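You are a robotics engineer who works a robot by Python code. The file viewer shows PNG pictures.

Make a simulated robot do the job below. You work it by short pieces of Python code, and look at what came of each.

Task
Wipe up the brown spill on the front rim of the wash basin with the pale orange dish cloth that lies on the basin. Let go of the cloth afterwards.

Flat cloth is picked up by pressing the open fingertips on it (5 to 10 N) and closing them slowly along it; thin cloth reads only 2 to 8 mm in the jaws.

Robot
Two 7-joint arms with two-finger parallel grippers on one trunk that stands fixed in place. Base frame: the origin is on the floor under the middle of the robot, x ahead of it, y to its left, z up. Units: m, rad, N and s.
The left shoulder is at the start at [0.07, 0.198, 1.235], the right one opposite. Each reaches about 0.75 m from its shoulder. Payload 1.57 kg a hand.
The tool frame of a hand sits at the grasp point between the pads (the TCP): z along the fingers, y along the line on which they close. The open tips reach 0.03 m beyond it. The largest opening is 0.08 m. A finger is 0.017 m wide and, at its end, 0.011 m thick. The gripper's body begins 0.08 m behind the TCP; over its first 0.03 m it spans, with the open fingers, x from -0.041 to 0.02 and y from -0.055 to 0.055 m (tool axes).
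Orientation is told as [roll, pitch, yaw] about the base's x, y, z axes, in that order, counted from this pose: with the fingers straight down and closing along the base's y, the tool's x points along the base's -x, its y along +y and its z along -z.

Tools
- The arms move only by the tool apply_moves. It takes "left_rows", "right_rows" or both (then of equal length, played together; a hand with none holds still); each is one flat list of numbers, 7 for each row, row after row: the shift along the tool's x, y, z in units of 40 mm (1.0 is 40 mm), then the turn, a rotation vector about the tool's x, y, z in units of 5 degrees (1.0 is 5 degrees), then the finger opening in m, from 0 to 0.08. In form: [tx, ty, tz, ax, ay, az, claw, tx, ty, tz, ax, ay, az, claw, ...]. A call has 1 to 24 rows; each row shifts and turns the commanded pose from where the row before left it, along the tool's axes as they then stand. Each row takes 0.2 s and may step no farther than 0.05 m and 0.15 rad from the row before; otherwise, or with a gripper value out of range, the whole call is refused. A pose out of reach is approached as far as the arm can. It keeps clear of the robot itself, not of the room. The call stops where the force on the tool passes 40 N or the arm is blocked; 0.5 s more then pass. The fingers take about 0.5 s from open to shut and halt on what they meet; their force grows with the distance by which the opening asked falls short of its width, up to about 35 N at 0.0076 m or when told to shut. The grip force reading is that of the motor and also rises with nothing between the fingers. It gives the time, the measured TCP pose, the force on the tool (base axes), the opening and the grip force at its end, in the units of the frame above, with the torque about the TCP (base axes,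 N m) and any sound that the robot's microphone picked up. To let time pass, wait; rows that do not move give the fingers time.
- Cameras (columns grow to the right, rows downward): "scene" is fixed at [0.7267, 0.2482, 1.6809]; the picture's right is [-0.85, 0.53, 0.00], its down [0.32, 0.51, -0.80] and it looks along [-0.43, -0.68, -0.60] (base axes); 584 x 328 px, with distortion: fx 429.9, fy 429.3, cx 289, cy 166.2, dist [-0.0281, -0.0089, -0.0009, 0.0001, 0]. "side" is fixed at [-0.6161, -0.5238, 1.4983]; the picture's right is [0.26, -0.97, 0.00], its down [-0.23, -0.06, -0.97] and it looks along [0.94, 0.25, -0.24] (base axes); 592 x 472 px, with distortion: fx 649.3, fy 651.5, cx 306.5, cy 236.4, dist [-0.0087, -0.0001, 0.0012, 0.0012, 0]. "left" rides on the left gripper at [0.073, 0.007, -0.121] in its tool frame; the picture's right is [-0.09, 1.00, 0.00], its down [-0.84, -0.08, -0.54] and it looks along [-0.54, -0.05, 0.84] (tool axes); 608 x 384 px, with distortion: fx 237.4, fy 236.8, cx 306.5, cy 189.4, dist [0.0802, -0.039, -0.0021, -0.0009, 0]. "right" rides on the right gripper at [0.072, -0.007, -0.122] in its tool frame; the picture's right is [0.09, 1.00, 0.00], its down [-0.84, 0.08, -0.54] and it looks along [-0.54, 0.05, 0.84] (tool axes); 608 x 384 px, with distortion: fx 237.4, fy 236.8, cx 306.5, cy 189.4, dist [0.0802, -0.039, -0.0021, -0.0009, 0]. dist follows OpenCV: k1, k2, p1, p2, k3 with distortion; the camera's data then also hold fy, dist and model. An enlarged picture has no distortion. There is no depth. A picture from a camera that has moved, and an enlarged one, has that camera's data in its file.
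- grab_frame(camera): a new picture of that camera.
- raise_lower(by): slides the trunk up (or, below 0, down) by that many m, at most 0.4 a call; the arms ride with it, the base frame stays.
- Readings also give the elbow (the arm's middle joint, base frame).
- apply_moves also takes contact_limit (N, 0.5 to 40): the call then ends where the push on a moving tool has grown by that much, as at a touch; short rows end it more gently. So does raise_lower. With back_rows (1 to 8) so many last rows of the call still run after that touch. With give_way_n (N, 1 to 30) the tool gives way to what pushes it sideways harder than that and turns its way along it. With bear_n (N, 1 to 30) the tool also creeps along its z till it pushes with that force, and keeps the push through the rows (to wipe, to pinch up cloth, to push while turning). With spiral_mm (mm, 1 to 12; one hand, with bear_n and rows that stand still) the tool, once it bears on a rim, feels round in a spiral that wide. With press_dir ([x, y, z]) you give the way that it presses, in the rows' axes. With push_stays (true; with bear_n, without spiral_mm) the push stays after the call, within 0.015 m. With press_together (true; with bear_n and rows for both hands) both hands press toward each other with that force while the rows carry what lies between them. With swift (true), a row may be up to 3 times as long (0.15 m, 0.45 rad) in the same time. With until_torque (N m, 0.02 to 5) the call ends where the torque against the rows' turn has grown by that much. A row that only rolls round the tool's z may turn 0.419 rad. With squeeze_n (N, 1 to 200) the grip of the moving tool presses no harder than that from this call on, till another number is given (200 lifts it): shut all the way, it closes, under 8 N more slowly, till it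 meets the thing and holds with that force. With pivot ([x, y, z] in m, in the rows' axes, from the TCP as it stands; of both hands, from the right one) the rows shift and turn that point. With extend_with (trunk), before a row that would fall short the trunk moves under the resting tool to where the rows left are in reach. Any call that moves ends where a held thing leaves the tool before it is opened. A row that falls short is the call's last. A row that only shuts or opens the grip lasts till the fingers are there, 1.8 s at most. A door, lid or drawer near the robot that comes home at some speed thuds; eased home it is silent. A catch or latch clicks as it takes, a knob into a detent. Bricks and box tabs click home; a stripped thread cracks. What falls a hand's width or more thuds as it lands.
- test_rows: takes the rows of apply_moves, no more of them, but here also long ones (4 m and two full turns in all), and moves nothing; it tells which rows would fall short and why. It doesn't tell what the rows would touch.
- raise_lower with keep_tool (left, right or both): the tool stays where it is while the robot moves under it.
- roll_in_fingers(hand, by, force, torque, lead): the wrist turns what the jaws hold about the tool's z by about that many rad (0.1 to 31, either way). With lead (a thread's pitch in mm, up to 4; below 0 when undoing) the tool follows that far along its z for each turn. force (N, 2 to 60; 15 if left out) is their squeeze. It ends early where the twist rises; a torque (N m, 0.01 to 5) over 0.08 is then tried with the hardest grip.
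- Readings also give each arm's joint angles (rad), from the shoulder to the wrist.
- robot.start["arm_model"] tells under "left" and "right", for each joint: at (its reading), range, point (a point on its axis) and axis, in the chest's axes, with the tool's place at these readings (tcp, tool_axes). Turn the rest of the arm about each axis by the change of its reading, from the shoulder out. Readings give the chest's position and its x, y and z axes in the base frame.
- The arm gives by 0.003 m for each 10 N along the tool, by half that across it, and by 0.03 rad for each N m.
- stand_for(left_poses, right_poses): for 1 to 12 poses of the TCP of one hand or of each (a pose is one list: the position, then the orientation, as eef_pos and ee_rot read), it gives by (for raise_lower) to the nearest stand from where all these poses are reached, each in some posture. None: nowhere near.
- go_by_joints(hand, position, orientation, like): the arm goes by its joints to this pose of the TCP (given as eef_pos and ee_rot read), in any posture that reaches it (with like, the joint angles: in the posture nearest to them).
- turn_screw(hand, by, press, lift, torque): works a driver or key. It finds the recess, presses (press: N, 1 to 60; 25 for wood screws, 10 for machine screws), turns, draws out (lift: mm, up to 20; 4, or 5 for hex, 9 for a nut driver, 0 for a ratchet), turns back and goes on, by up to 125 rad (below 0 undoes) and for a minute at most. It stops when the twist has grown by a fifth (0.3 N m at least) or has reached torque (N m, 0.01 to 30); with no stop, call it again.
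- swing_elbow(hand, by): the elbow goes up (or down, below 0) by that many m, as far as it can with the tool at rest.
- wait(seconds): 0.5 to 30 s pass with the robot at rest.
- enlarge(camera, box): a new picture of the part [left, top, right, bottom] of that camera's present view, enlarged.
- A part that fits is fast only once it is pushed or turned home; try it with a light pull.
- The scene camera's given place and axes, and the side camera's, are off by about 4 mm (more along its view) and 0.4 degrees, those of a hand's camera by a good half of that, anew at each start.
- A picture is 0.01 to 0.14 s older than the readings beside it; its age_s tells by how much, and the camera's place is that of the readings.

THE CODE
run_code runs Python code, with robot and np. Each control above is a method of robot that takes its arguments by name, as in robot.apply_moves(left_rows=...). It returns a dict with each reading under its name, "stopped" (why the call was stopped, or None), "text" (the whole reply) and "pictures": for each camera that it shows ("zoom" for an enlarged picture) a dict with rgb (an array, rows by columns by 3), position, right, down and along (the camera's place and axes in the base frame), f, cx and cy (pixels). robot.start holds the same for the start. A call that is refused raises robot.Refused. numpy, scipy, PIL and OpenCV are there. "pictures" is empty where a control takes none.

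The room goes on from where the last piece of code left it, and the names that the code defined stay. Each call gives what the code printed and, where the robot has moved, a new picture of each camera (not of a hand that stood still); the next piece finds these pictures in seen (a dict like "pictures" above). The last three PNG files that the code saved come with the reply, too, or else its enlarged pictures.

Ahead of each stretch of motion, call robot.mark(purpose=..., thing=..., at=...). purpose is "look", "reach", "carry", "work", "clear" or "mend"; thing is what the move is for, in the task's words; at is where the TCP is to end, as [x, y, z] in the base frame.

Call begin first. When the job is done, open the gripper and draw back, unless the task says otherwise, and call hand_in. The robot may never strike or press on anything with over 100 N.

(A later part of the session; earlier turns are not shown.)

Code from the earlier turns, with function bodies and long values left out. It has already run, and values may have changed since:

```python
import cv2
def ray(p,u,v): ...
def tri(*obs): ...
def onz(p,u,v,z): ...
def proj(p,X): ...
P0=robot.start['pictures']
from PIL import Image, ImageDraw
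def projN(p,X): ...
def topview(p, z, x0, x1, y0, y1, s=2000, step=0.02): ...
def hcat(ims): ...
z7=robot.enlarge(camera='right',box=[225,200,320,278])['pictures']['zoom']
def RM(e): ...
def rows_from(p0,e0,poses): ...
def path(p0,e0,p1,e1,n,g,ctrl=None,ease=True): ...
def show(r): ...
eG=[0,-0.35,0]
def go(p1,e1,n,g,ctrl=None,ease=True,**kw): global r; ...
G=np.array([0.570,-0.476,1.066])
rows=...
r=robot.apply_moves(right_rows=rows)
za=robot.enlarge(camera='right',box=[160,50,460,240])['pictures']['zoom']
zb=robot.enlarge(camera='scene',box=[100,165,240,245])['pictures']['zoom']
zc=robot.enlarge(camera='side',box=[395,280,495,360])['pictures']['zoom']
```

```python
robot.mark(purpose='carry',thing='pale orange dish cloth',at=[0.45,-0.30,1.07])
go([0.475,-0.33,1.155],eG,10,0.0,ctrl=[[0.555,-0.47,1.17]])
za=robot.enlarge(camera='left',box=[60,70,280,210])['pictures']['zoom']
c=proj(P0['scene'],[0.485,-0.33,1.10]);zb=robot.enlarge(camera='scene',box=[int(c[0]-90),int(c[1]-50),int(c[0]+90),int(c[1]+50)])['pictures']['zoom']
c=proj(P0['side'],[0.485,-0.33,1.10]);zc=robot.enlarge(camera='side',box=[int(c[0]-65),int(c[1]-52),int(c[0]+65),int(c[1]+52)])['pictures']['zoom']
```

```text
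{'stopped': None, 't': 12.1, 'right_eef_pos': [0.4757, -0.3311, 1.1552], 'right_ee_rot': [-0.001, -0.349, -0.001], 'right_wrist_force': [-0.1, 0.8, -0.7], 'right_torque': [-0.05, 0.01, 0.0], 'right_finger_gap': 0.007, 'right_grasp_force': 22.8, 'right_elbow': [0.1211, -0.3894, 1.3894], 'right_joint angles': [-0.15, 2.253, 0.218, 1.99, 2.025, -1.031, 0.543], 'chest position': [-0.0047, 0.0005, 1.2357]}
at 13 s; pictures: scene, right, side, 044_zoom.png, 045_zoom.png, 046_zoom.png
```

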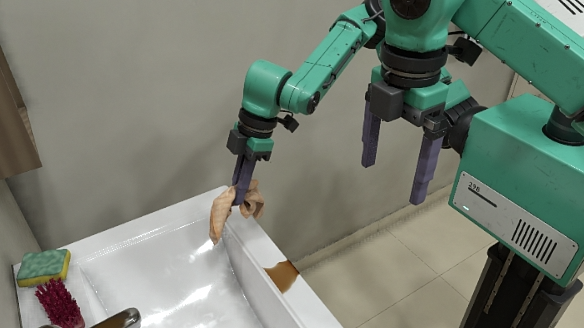

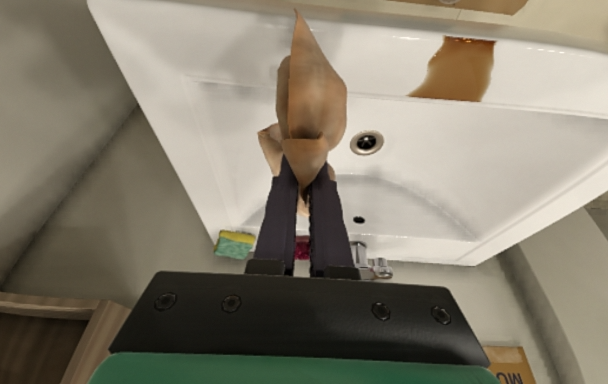

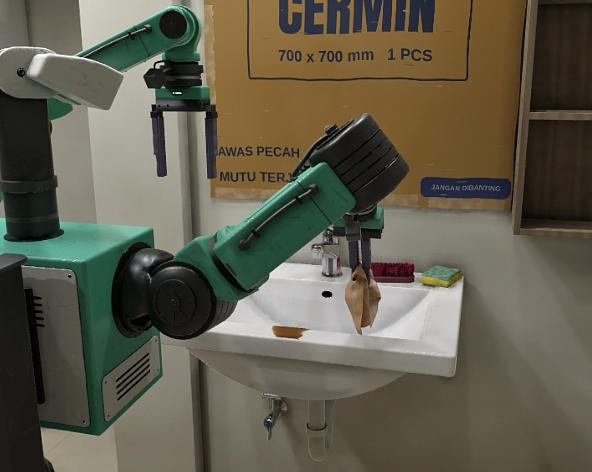

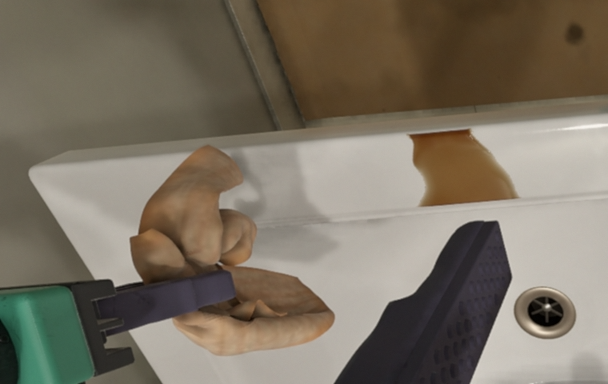

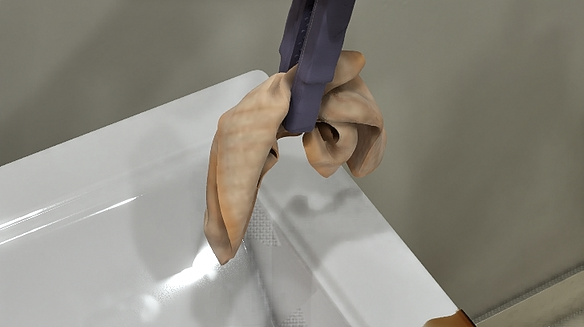

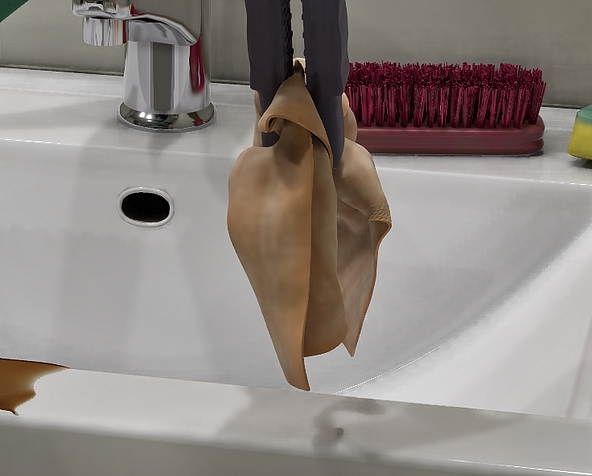

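```python
print('near tip',tri((zc,308,390),(zb,357,177),(seen['right'],296,10)), tri((zc,308,390),(za,243,180)))
print('far tip',tri((zc,352,357),(zb,222,264),(za,333,315)))
print('loop',tri((zb,327,176),(za,256,228)))
print('near outer',tri((zb,384,135),(za,208,146)))
print('finger tip',tri((zb,297,131),(za,233,285)))
pr=seen['right']
for uv in ((408,96),(480,102),(444,36),(495,41),(187,77)): print(uv,onz(pr,*uv,1.035),onz(pr,*uv,1.030))
topview(pr,1.033,0.40,0.56,-0.52,-0.05,s=2000).save('top.png')
ze=robot.enlarge(camera='scene',box=[195,170,285,250])['pictures']['zoom']
Image.fromarray(ze['rgb']).resize((1168,654)).save('a.png')
```

```text
near tip (array([ 0.4309, -0.3444,  1.0535]), [0.0048, 0.0063, 0.0081]) (array([ 0.445 , -0.3409,  1.0517]), [0.0014, 0.0014])
far tip (array([ 0.5493, -0.336 ,  1.0326]), [0.0093, 0.0118, 0.0147])
loop (array([ 0.4668, -0.3244,  1.0831]), [0.0011, 0.0011])
near outer (array([ 0.4155, -0.3392,  1.077 ]), [0.0049, 0.0049])
finger tip (array([ 0.484 , -0.3227,  1.1287]), [0.002, 0.002])
(408, 96) [ 0.4844 -0.237   1.035 ] [ 0.4872 -0.2346  1.03  ]
(480, 102) [ 0.4848 -0.1686  1.035 ] [ 0.4877 -0.1646  1.03  ]
(444, 36) [ 0.4347 -0.2313  1.035 ] [ 0.4363 -0.2288  1.03  ]
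(495, 41) [ 0.4348 -0.1911  1.035 ] [ 0.4364 -0.1877  1.03  ]
(187, 77) [ 0.4874 -0.4397  1.035 ] [ 0.4903 -0.4422  1.03  ]
at 13 s; pictures: top.png, a.png
```

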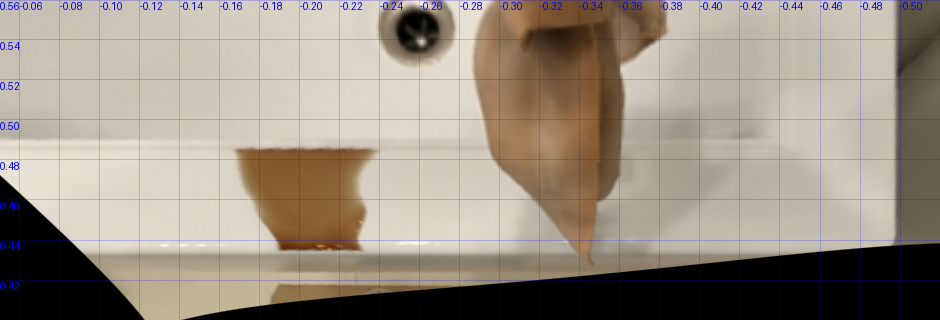

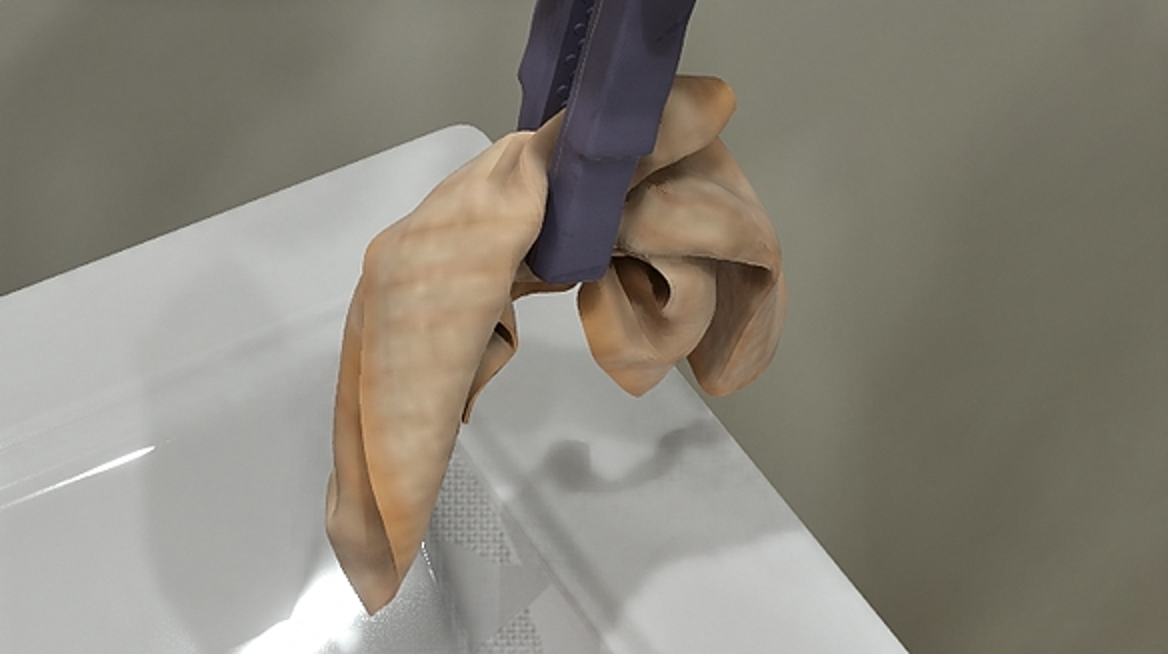

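```python
robot.mark(purpose='carry',thing='pale orange dish cloth',at=[0.448,-0.285,1.076])
go([0.448,-0.285,1.076],eG,9,0.0,ctrl=[[0.50,-0.325,1.125],[0.495,-0.305,1.085]])
def looks():
    global za,zb,zc
    p=np.array(r['right_eef_pos'])+[0.01,0.02,-0.025]
    c=proj(P0['left'],p);za=robot.enlarge(camera='left',box=[int(c[0]-70),int(c[1]-44),int(c[0]+70),int(c[1]+44)])['pictures']['zoom']
    c=proj(P0['scene'],p);zb=robot.enlarge(camera='scene',box=[int(c[0]-80),int(c[1]-45),int(c[0]+80),min(328,int(c[1]+45))])['pictures']['zoom']
    c=proj(P0['side'],p);zc=robot.enlarge(camera='side',box=[int(c[0]-60),int(c[1]-48),int(c[0]+60),int(c[1]+48)])['pictures']['zoom']
looks()
```

```text
{'stopped': None, 't': 15.7, 'right_eef_pos': [0.4467, -0.2848, 1.0772], 'right_ee_rot': [-0.001, -0.347, -0.002], 'right_wrist_force': [0.0, -0.4, 0.3], 'right_torque': [0.01, 0.02, -0.01], 'right_finger_gap': 0.007, 'right_grasp_force': 23.2, 'right_elbow': [0.1295, -0.3819, 1.3973], 'right_joint angles': [-0.183, 2.316, 0.075, 2.286, 1.784, -0.759, 0.86], 'chest position': [-0.0042, -0.0, 1.2358]}
at 16 s; pictures: scene, right, side, 050_zoom.png, 051_zoom.png, 052_zoom.png
```

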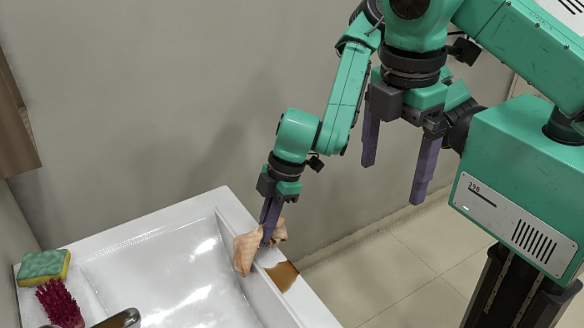

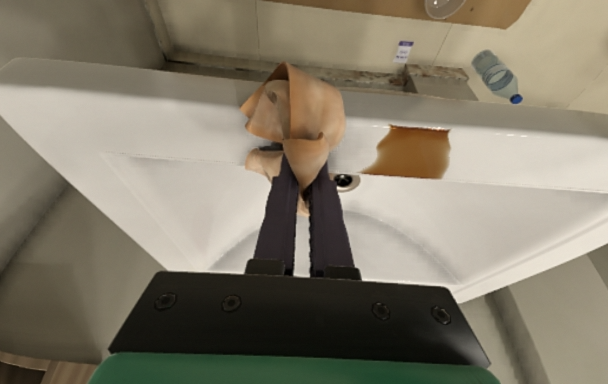

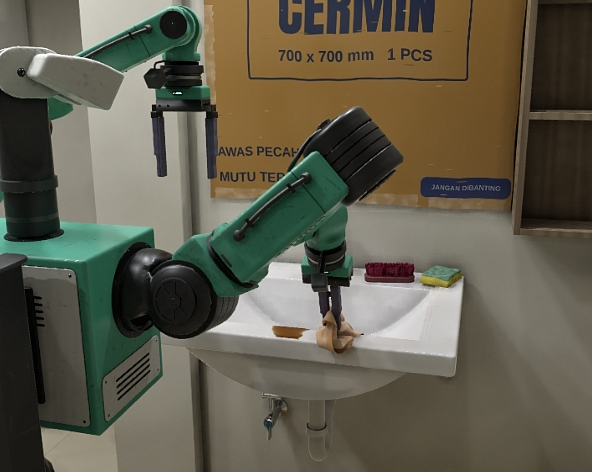

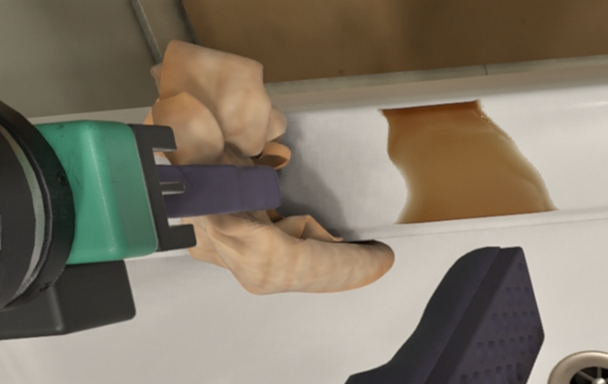

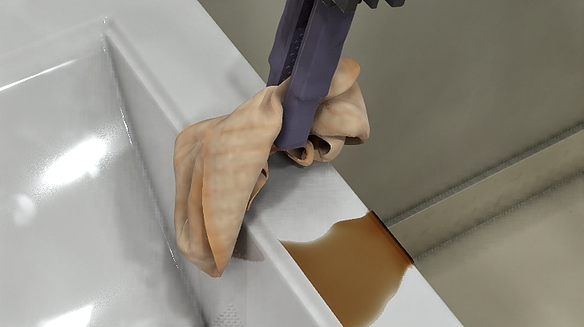

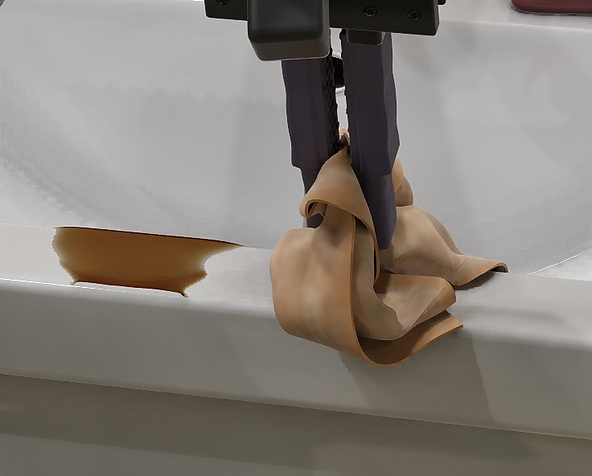

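```python
p0,e0=r['right_eef_pos'],r['right_ee_rot']
poses=[([0.448,y,1.063],RM(eG),0.0) for y in np.arange(-0.28,-0.09,0.02)]
print(robot.test_rows(right_rows=rows_from(p0,e0,poses))['text'])
pd=[float(x) for x in RM(eG).T@np.array([0,0,-1.])]
robot.mark(purpose='work',thing='brown spill on the front rim',at=[0.448,-0.125,1.063])
r=robot.apply_moves(right_rows=[0,0,0,0,0,0,0.0]*4,bear_n=5,press_dir=pd);print(r['text'])
looks()
```

```text
every row is in reach
t: 17.1
left_eef_pos: [0.385, -0.0469, 1.3518]
left_ee_rot: [0.001, -0.003, 0.002]
left_wrist_force: [0.3, 0.0, -0.6]
left_mean force: [0.0, 0.05, -0.11]
left_torque: [-0.02, -0.01, -0.01]
left_finger_gap: 0.0798
left_grasp_force: 0.0
left_joint angles: [2.412, -0.026, -1.497, 1.0, 2.314, -2.012, 1.236]
left_elbow: [0.2343, 0.163, 1.4249]
right_eef_pos: [0.446, -0.2864, 1.0699]
right_ee_rot: [-0.001, -0.347, -0.002]
right_wrist_force: [0.1, -0.2, 1.3]
right_mean force: [0.31, -0.08, 0.75]
right_torque: [0.01, -0.02, 0.01]
right_finger_gap: 0.007
right_grasp_force: 23.3
right_joint angles: [-0.204, 2.318, 0.066, 2.29, 1.754, -0.737, 0.881]
right_elbow: [0.1328, -0.3796, 1.3956]
right joints allow a turn about the tool's z of: [2.094, -3.84]
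trunk travel left (down, up): [-0.808, 0.132]
chest position: [-0.0046, 0.0003, 1.2358]
chest axes: [[1.0, 0.0, 0.0042], [0.0, 1.0, 0.0007], [-0.0042, -0.0007, 1.0]]
at 17 s; pictures: scene, right, side, 056_zoom.png, 057_zoom.png, 058_zoom.png
```

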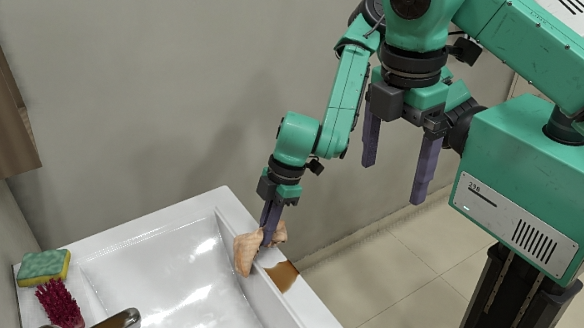

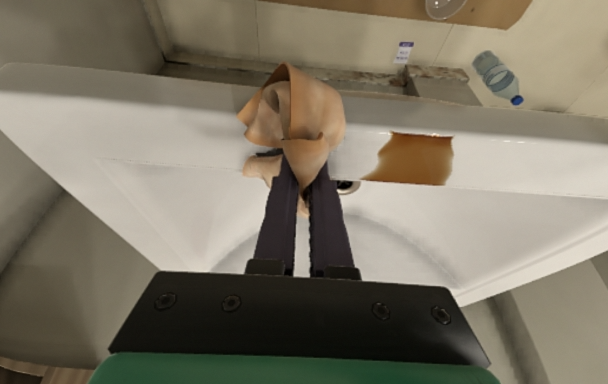

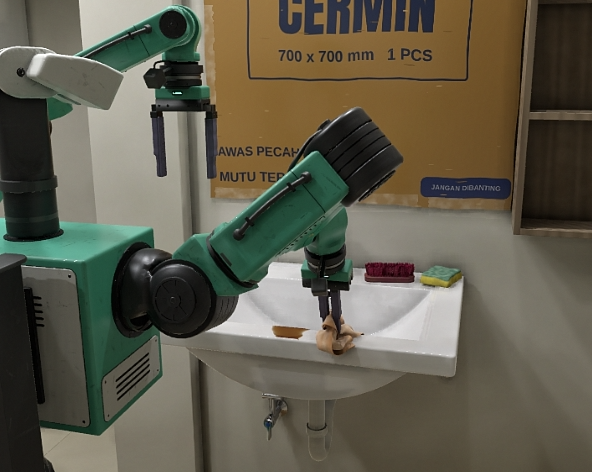

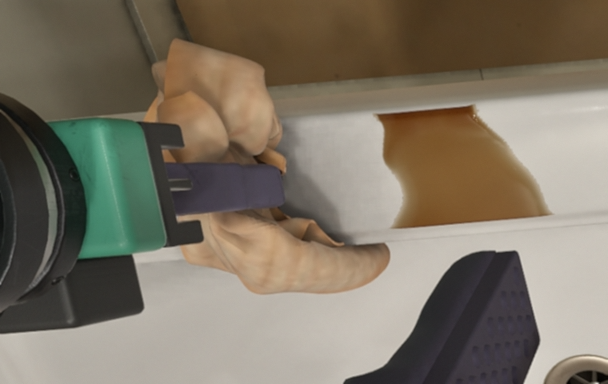

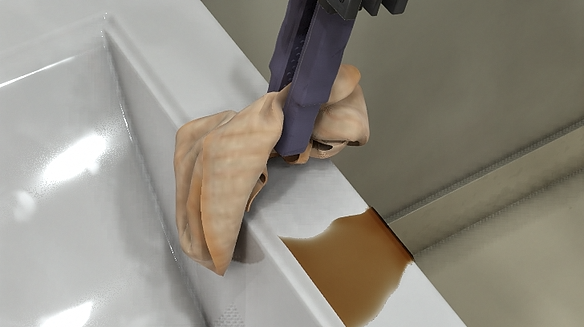

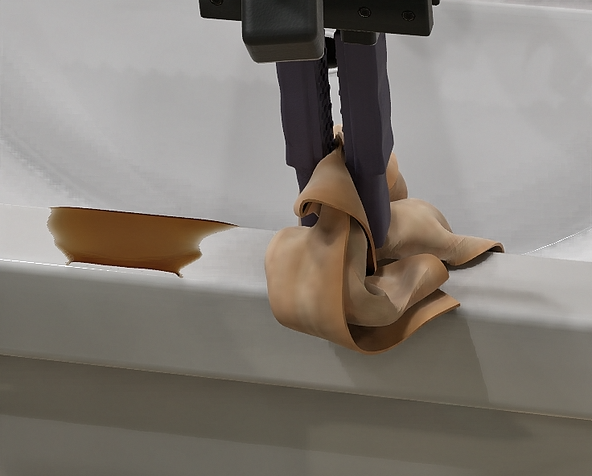

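```python
def stroke(steps,dx=0.0,bear=5,**kw):
    global r
    R=RM(r['right_ee_rot']);rows=[];n=len(steps)
    dxs=dx if hasattr(dx,'__len__') else [dx/n]*n
    for s,d in zip(steps,dxs): rows+=[float(x) for x in R.T@np.array([d,s,0])/0.04]+[0,0,0,0.0]
    r=robot.apply_moves(right_rows=rows,bear_n=bear,press_dir=[float(x) for x in R.T@np.array([0,0,-1.])],**kw);show(r)
st=[0.002,0.003,0.004,0.005,0.006]+[0.008]*17+[0.006,0.004]
print(sum(st))
stroke(st,dx=[0.0006]*5+[0]*19)
looks()
```

```text
0.166
{'stopped': None, 't': 22.4, 'right_eef_pos': [0.4483, -0.1193, 1.0659], 'right_ee_rot': [-0.004, -0.347, -0.001], 'right_wrist_force': [0.0, -1.4, 5.1], 'right_torque': [-0.04, -0.01, 0.0], 'right_finger_gap': 0.007, 'right_grasp_force': 23.3, 'right_elbow': [0.2145, -0.3187, 1.4051], 'right_joint angles': [-0.606, 2.585, 0.639, 2.286, 1.662, -0.829, 1.442], 'chest position': [-0.0049, 0.0004, 1.2358]}
at 23 s; pictures: scene, right, side, 061_zoom.png, 062_zoom.png, 063_zoom.png
```

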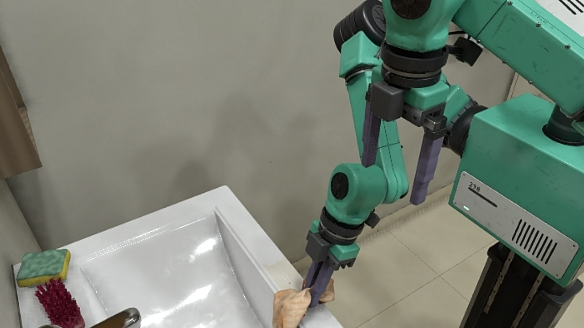

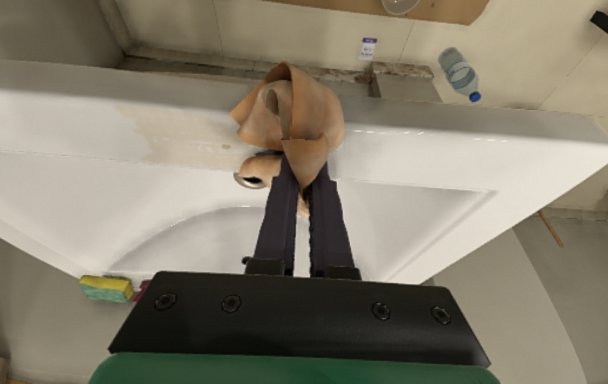

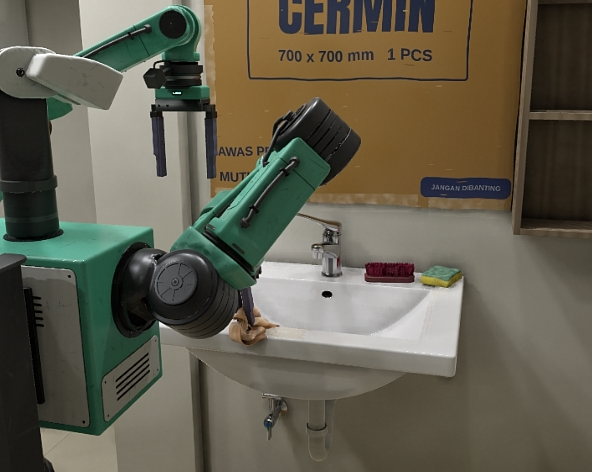

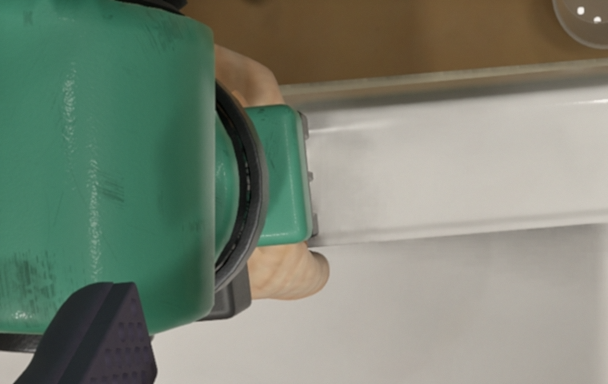

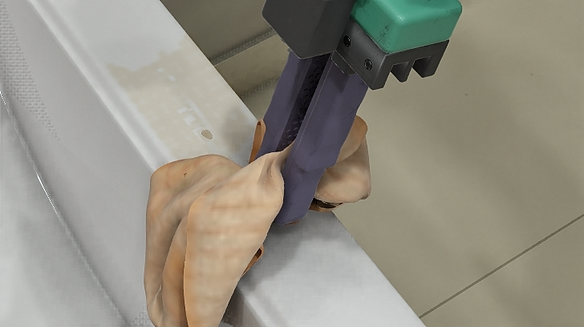

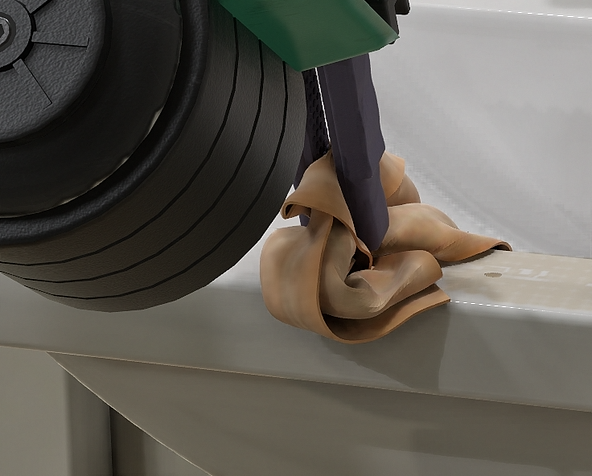

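```python
zr=robot.enlarge(camera='right',box=[80,70,270,190])['pictures']['zoom']
zs=robot.enlarge(camera='scene',box=[235,245,355,327])['pictures']['zoom']
def brown(im,gain=8):
    a=np.asarray(im).astype(float);a=cv2.GaussianBlur(a,(0,0),1.2)
    d=(a[...,0]-a[...,2])/(a.mean(-1)+1)*200
    return Image.fromarray(np.clip(40+d*gain,0,255).astype(np.uint8)).convert('RGB')
def vcat(ims):
    o=Image.new('RGB',(max(i.width for i in ims),sum(i.height for i in ims)));y=0
    for i in ims:o.paste(i,(0,y));y+=i.height
    return o
t1=topview(zr,1.033,0.41,0.51,-0.30,-0.06,s=3000);t2=topview(zs,1.035,0.41,0.51,-0.30,-0.06,s=3000)
vcat([hcat([t1,brown(t1,5)]),hcat([t2,brown(t2,5)])]).save('top.png')
Image.fromarray(zr['rgb']).resize((1216,768)).save('a.png')
```

```text
at 23 s; pictures: top.png, a.png
```

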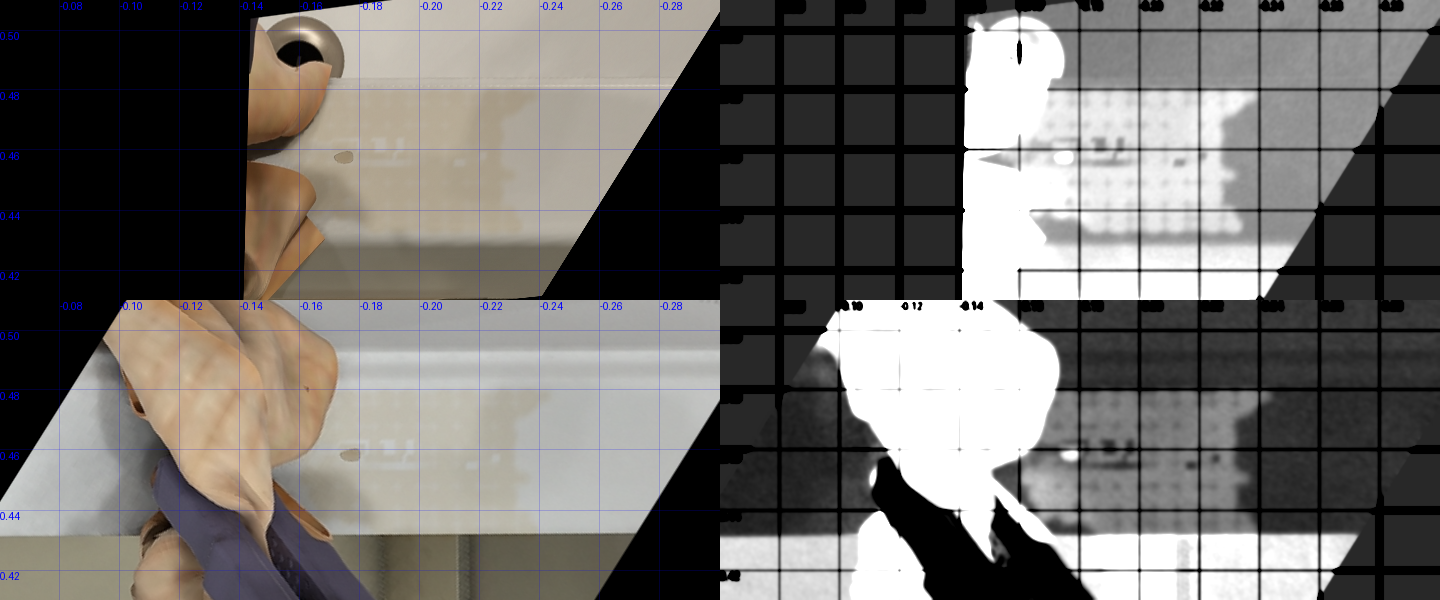

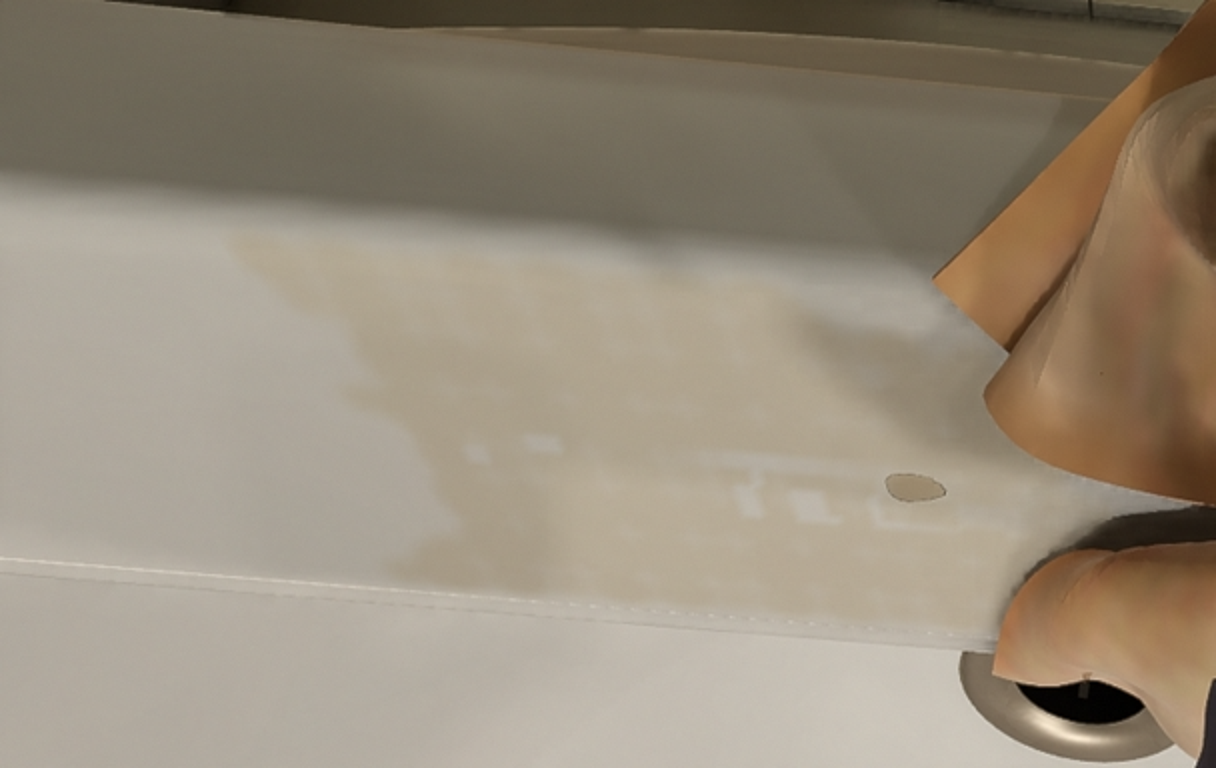

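```python
robot.mark(purpose='work',thing='brown spill on the front rim',at=[0.459,-0.28,1.066])
st=[-0.003,-0.005,-0.007]+[-0.008]*17+[-0.006,-0.003]
stroke(st,dx=[0.003,0.003,0.003,0.002]+[0]*18,bear=6)
def inspect():
    global zr,zs,zc,zl
    pr=robot.grab_frame(camera='right')['pictures']['right']
    c=np.array([proj(pr,[x,y,1.033]) for x in (0.42,0.5) for y in (-0.26,-0.11)])
    l,t=np.maximum(c.min(0)-5,0);rr,b=np.minimum(c.max(0)+5,[607,383])
    zr=robot.enlarge(camera='right',box=[int(l),int(t),int(rr),int(b)])['pictures']['zoom']
    zs=robot.enlarge(camera='scene',box=[225,235,365,327])['pictures']['zoom']
    zc=robot.enlarge(camera='side',box=[235,280,365,380])['pictures']['zoom']
    t1=topview(zr,1.033,0.41,0.51,-0.31,-0.07,s=3000,step=0.04);t2=topview(zs,1.035,0.41,0.51,-0.31,-0.07,s=3000,step=0.04)
    vcat([hcat([t1,brown(t1,3.5)]),hcat([t2,brown(t2,7)])]).save('top.png')
    Image.fromarray(zr['rgb']).resize((1216,768)).save('a.png')
    hcat([Image.fromarray(zs['rgb']).resize((850,476)),Image.fromarray(zc['rgb'])]).save('b.png')
inspect()
```

```text
{'stopped': None, 't': 27.4, 'right_eef_pos': [0.4608, -0.2774, 1.0645], 'right_ee_rot': [0.004, -0.351, 0.001], 'right_wrist_force': [-0.3, 1.8, 6.8], 'right_torque': [0.07, 0.03, 0.02], 'right_finger_gap': 0.007, 'right_grasp_force': 23.6, 'right_elbow': [0.1411, -0.406, 1.3542], 'right_joint angles': [-0.361, 2.122, 0.258, 2.239, 1.606, -0.913, 0.923], 'chest position': [-0.0056, 0.0004, 1.2351]}
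at 28 s; pictures: scene, right, side, top.png, a.png, b.png
```

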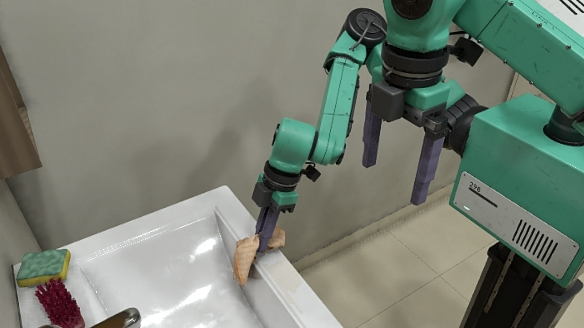

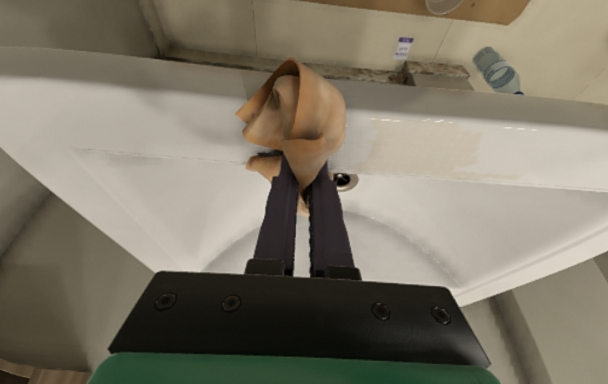

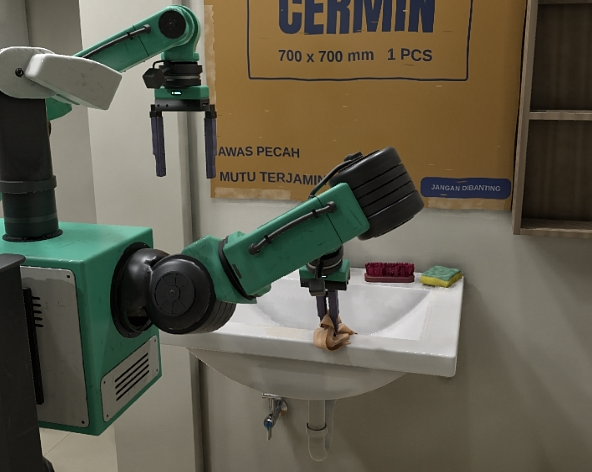

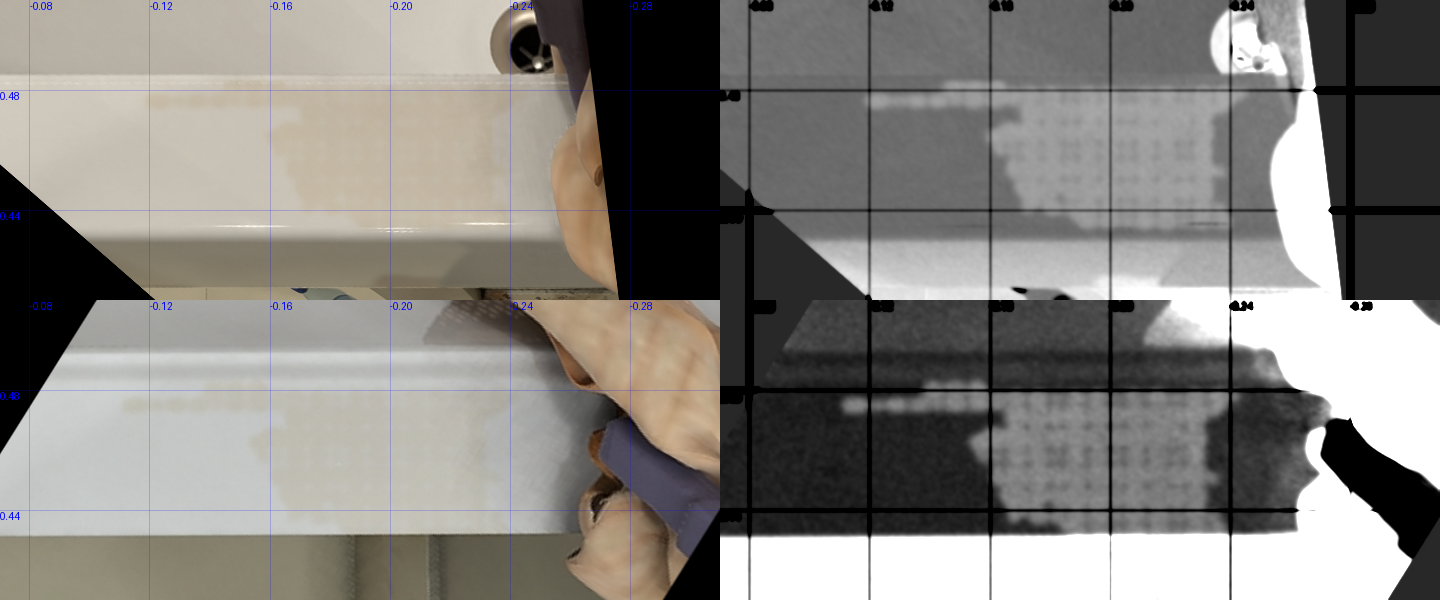

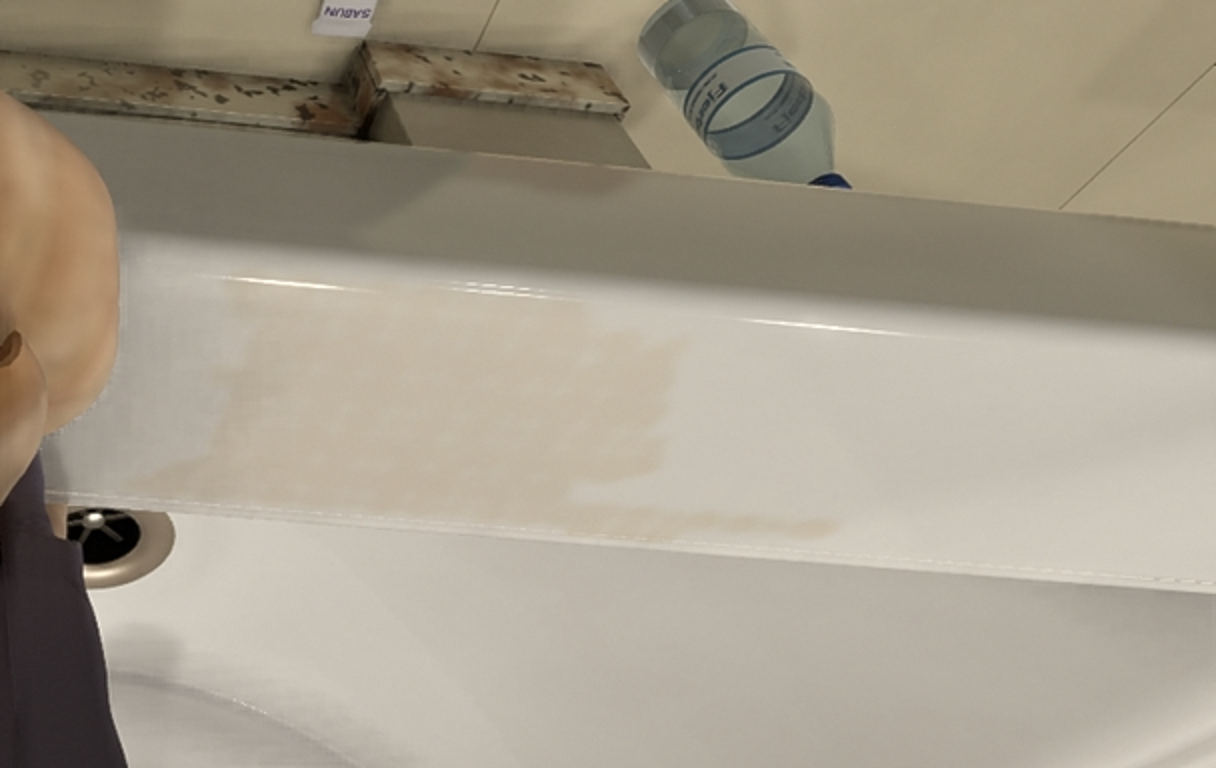

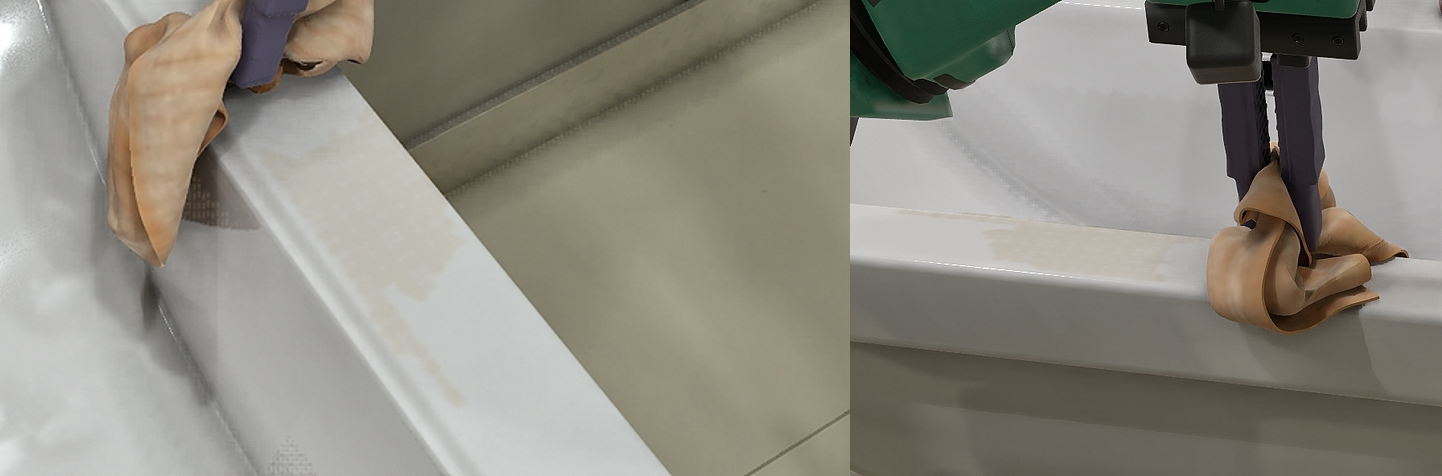

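```python
def sample(p,x0,x1,y0,y1,z=1.034):
    X=np.stack(np.broadcast_arrays(np.linspace(x0,x1,25)[:,None],np.linspace(y0,y1,60)[None,:],z),-1).astype(float)
    uv=projN(p,X).astype(np.float32)
    return cv2.remap(np.ascontiguousarray(p['rgb']),uv[...,0],uv[...,1],cv2.INTER_LINEAR).reshape(-1,3).mean(0)
def tint():
    p=robot.enlarge(camera='scene',box=[235,245,355,327])['pictures']['zoom']
    bg=sample(p,0.44,0.465,-0.145,-0.125)
    out=[]
    for x in (0.435,0.445,0.455,0.465,0.472):
        f=sample(p,x,x+0.006,-0.22,-0.185);out.append(round(100*(1-(f[2]/f[0])/(bg[2]/bg[0])),1))
    return out
print(tint(),tint())
r=robot.wait(seconds=10);show(r);print(r['text'])
print(tint())
```

```text
[np.float64(6.2), np.float64(6.5), np.float64(6.1), np.float64(6.6), np.float64(6.4)] [np.float64(6.2), np.float64(6.5), np.float64(6.0), np.float64(6.5), np.float64(6.5)]
{'stopped': None, 't': 37.8, 'right_eef_pos': [0.4608, -0.2776, 1.0646], 'right_ee_rot': [0.002, -0.351, 0.001], 'right_wrist_force': [-0.4, 2.2, 6.4], 'right_torque': [0.04, 0.03, 0.0], 'right_finger_gap': 0.007, 'right_grasp_force': 23.3, 'right_elbow': [0.1411, -0.406, 1.3542], 'right_joint angles': [-0.361, 2.122, 0.258, 2.239, 1.606, -0.913, 0.923], 'chest position': [-0.0056, 0.0004, 1.2351]}
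t: 37.8
left_eef_pos: [0.3851, -0.046, 1.3537]
left_ee_rot: [0.001, -0.003, 0.002]
left_wrist_force: [0.2, 1.5, 0.7]
left_mean force: [-0.02, -0.06, 0.03]
left_torque: [0.04, -0.01, -0.03]
left_finger_gap: 0.0798
left_grasp_force: 0.1
left_joint angles: [2.412, -0.028, -1.497, 0.997, 2.314, -2.012, 1.234]
left_elbow: [0.2351, 0.1614, 1.4215]
right_eef_pos: [0.4608, -0.2776, 1.0646]
right_ee_rot: [0.002, -0.351, 0.001]
right_wrist_force: [-0.4, 2.2, 6.4]
right_mean force: [-0.32, 1.89, 6.33]
right_torque: [0.04, 0.03, 0.0]
right_finger_gap: 0.007
right_grasp_force: 23.3
right_joint angles: [-0.361, 2.122, 0.258, 2.239, 1.606, -0.913, 0.923]
right_elbow: [0.1411, -0.406, 1.3542]
trunk travel left (down, up): [-0.808, 0.132]
chest position: [-0.0056, 0.0004, 1.2351]
chest axes: [[1.0, 0.0, 0.0049], [0.0, 1.0, 0.0], [-0.0049, 0.0, 1.0]]
[np.float64(2.9), np.float64(3.0), np.float64(2.7), np.float64(3.1), np.float64(3.0)]
at 38 s; pictures: scene, side, 073_zoom.png, 074_zoom.png, 076_zoom.png
```

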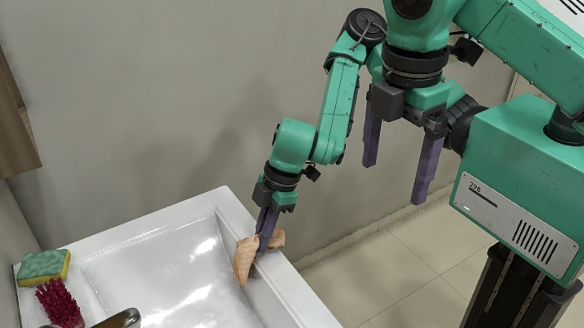

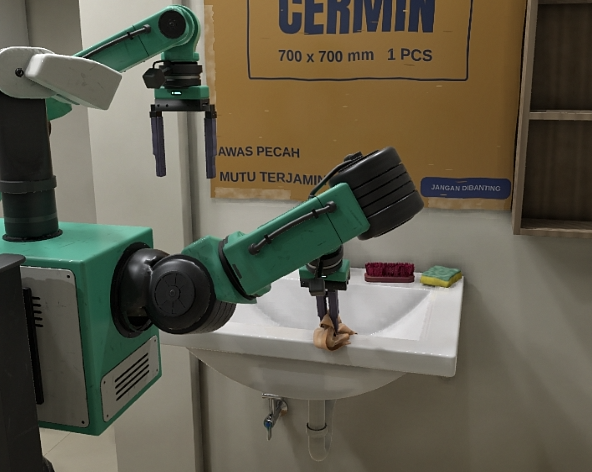

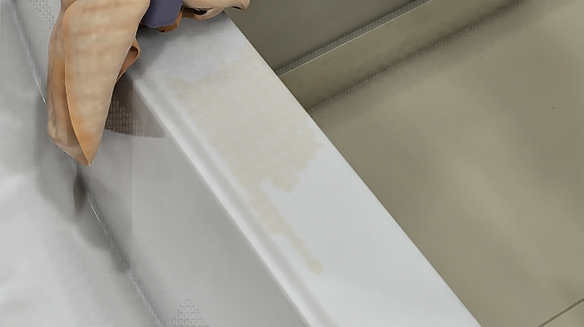

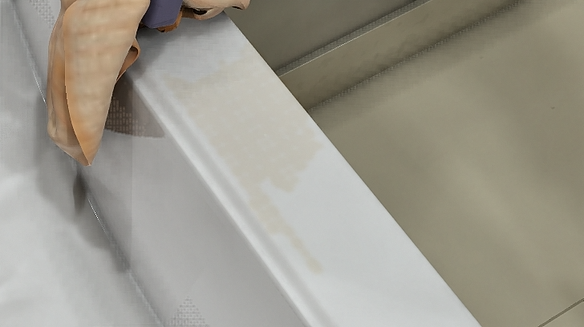

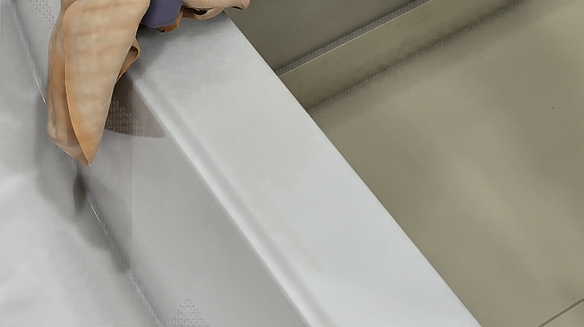

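```python
def avg(cam,box,n=4):
    ps=[robot.enlarge(camera=cam,box=box)['pictures']['zoom'] for _ in range(n)]
    p=dict(ps[0]);p['rgb']=np.mean([q['rgb'].astype(float) for q in ps],0).round().astype(np.uint8);return p
a1=avg('scene',[240,250,350,327]);a2=avg('right',[335,95,555,215]);a3=avg('side',[235,300,335,370]);a4=avg('left',[190,100,300,170])
ts=[topview(a,z,0.41,0.51,-0.29,-0.07,s=3000,step=0.1) for a,z in ((a1,1.035),(a2,1.033),(a3,1.035),(a4,1.033))]
def stretch(im):
    a=cv2.GaussianBlur(np.asarray(im).astype(float),(0,0),1.5);d=(a[...,0]-a[...,2])/(a.mean(-1)+1)*100
    m=np.median(d[130:200,110:200]);return Image.fromarray(np.clip(80+(d-m)*25,0,255).astype(np.uint8)).convert('RGB')
vcat([hcat([t,stretch(t)]) for t in ts]).save('top.png')
Image.fromarray(a2['rgb']).resize((1216,768)).save('a.png')
hcat([Image.fromarray(a3['rgb']),Image.fromarray(a4['rgb'])]).save('b.png')
```

```text
at 38 s; pictures: top.png, a.png, b.png
```

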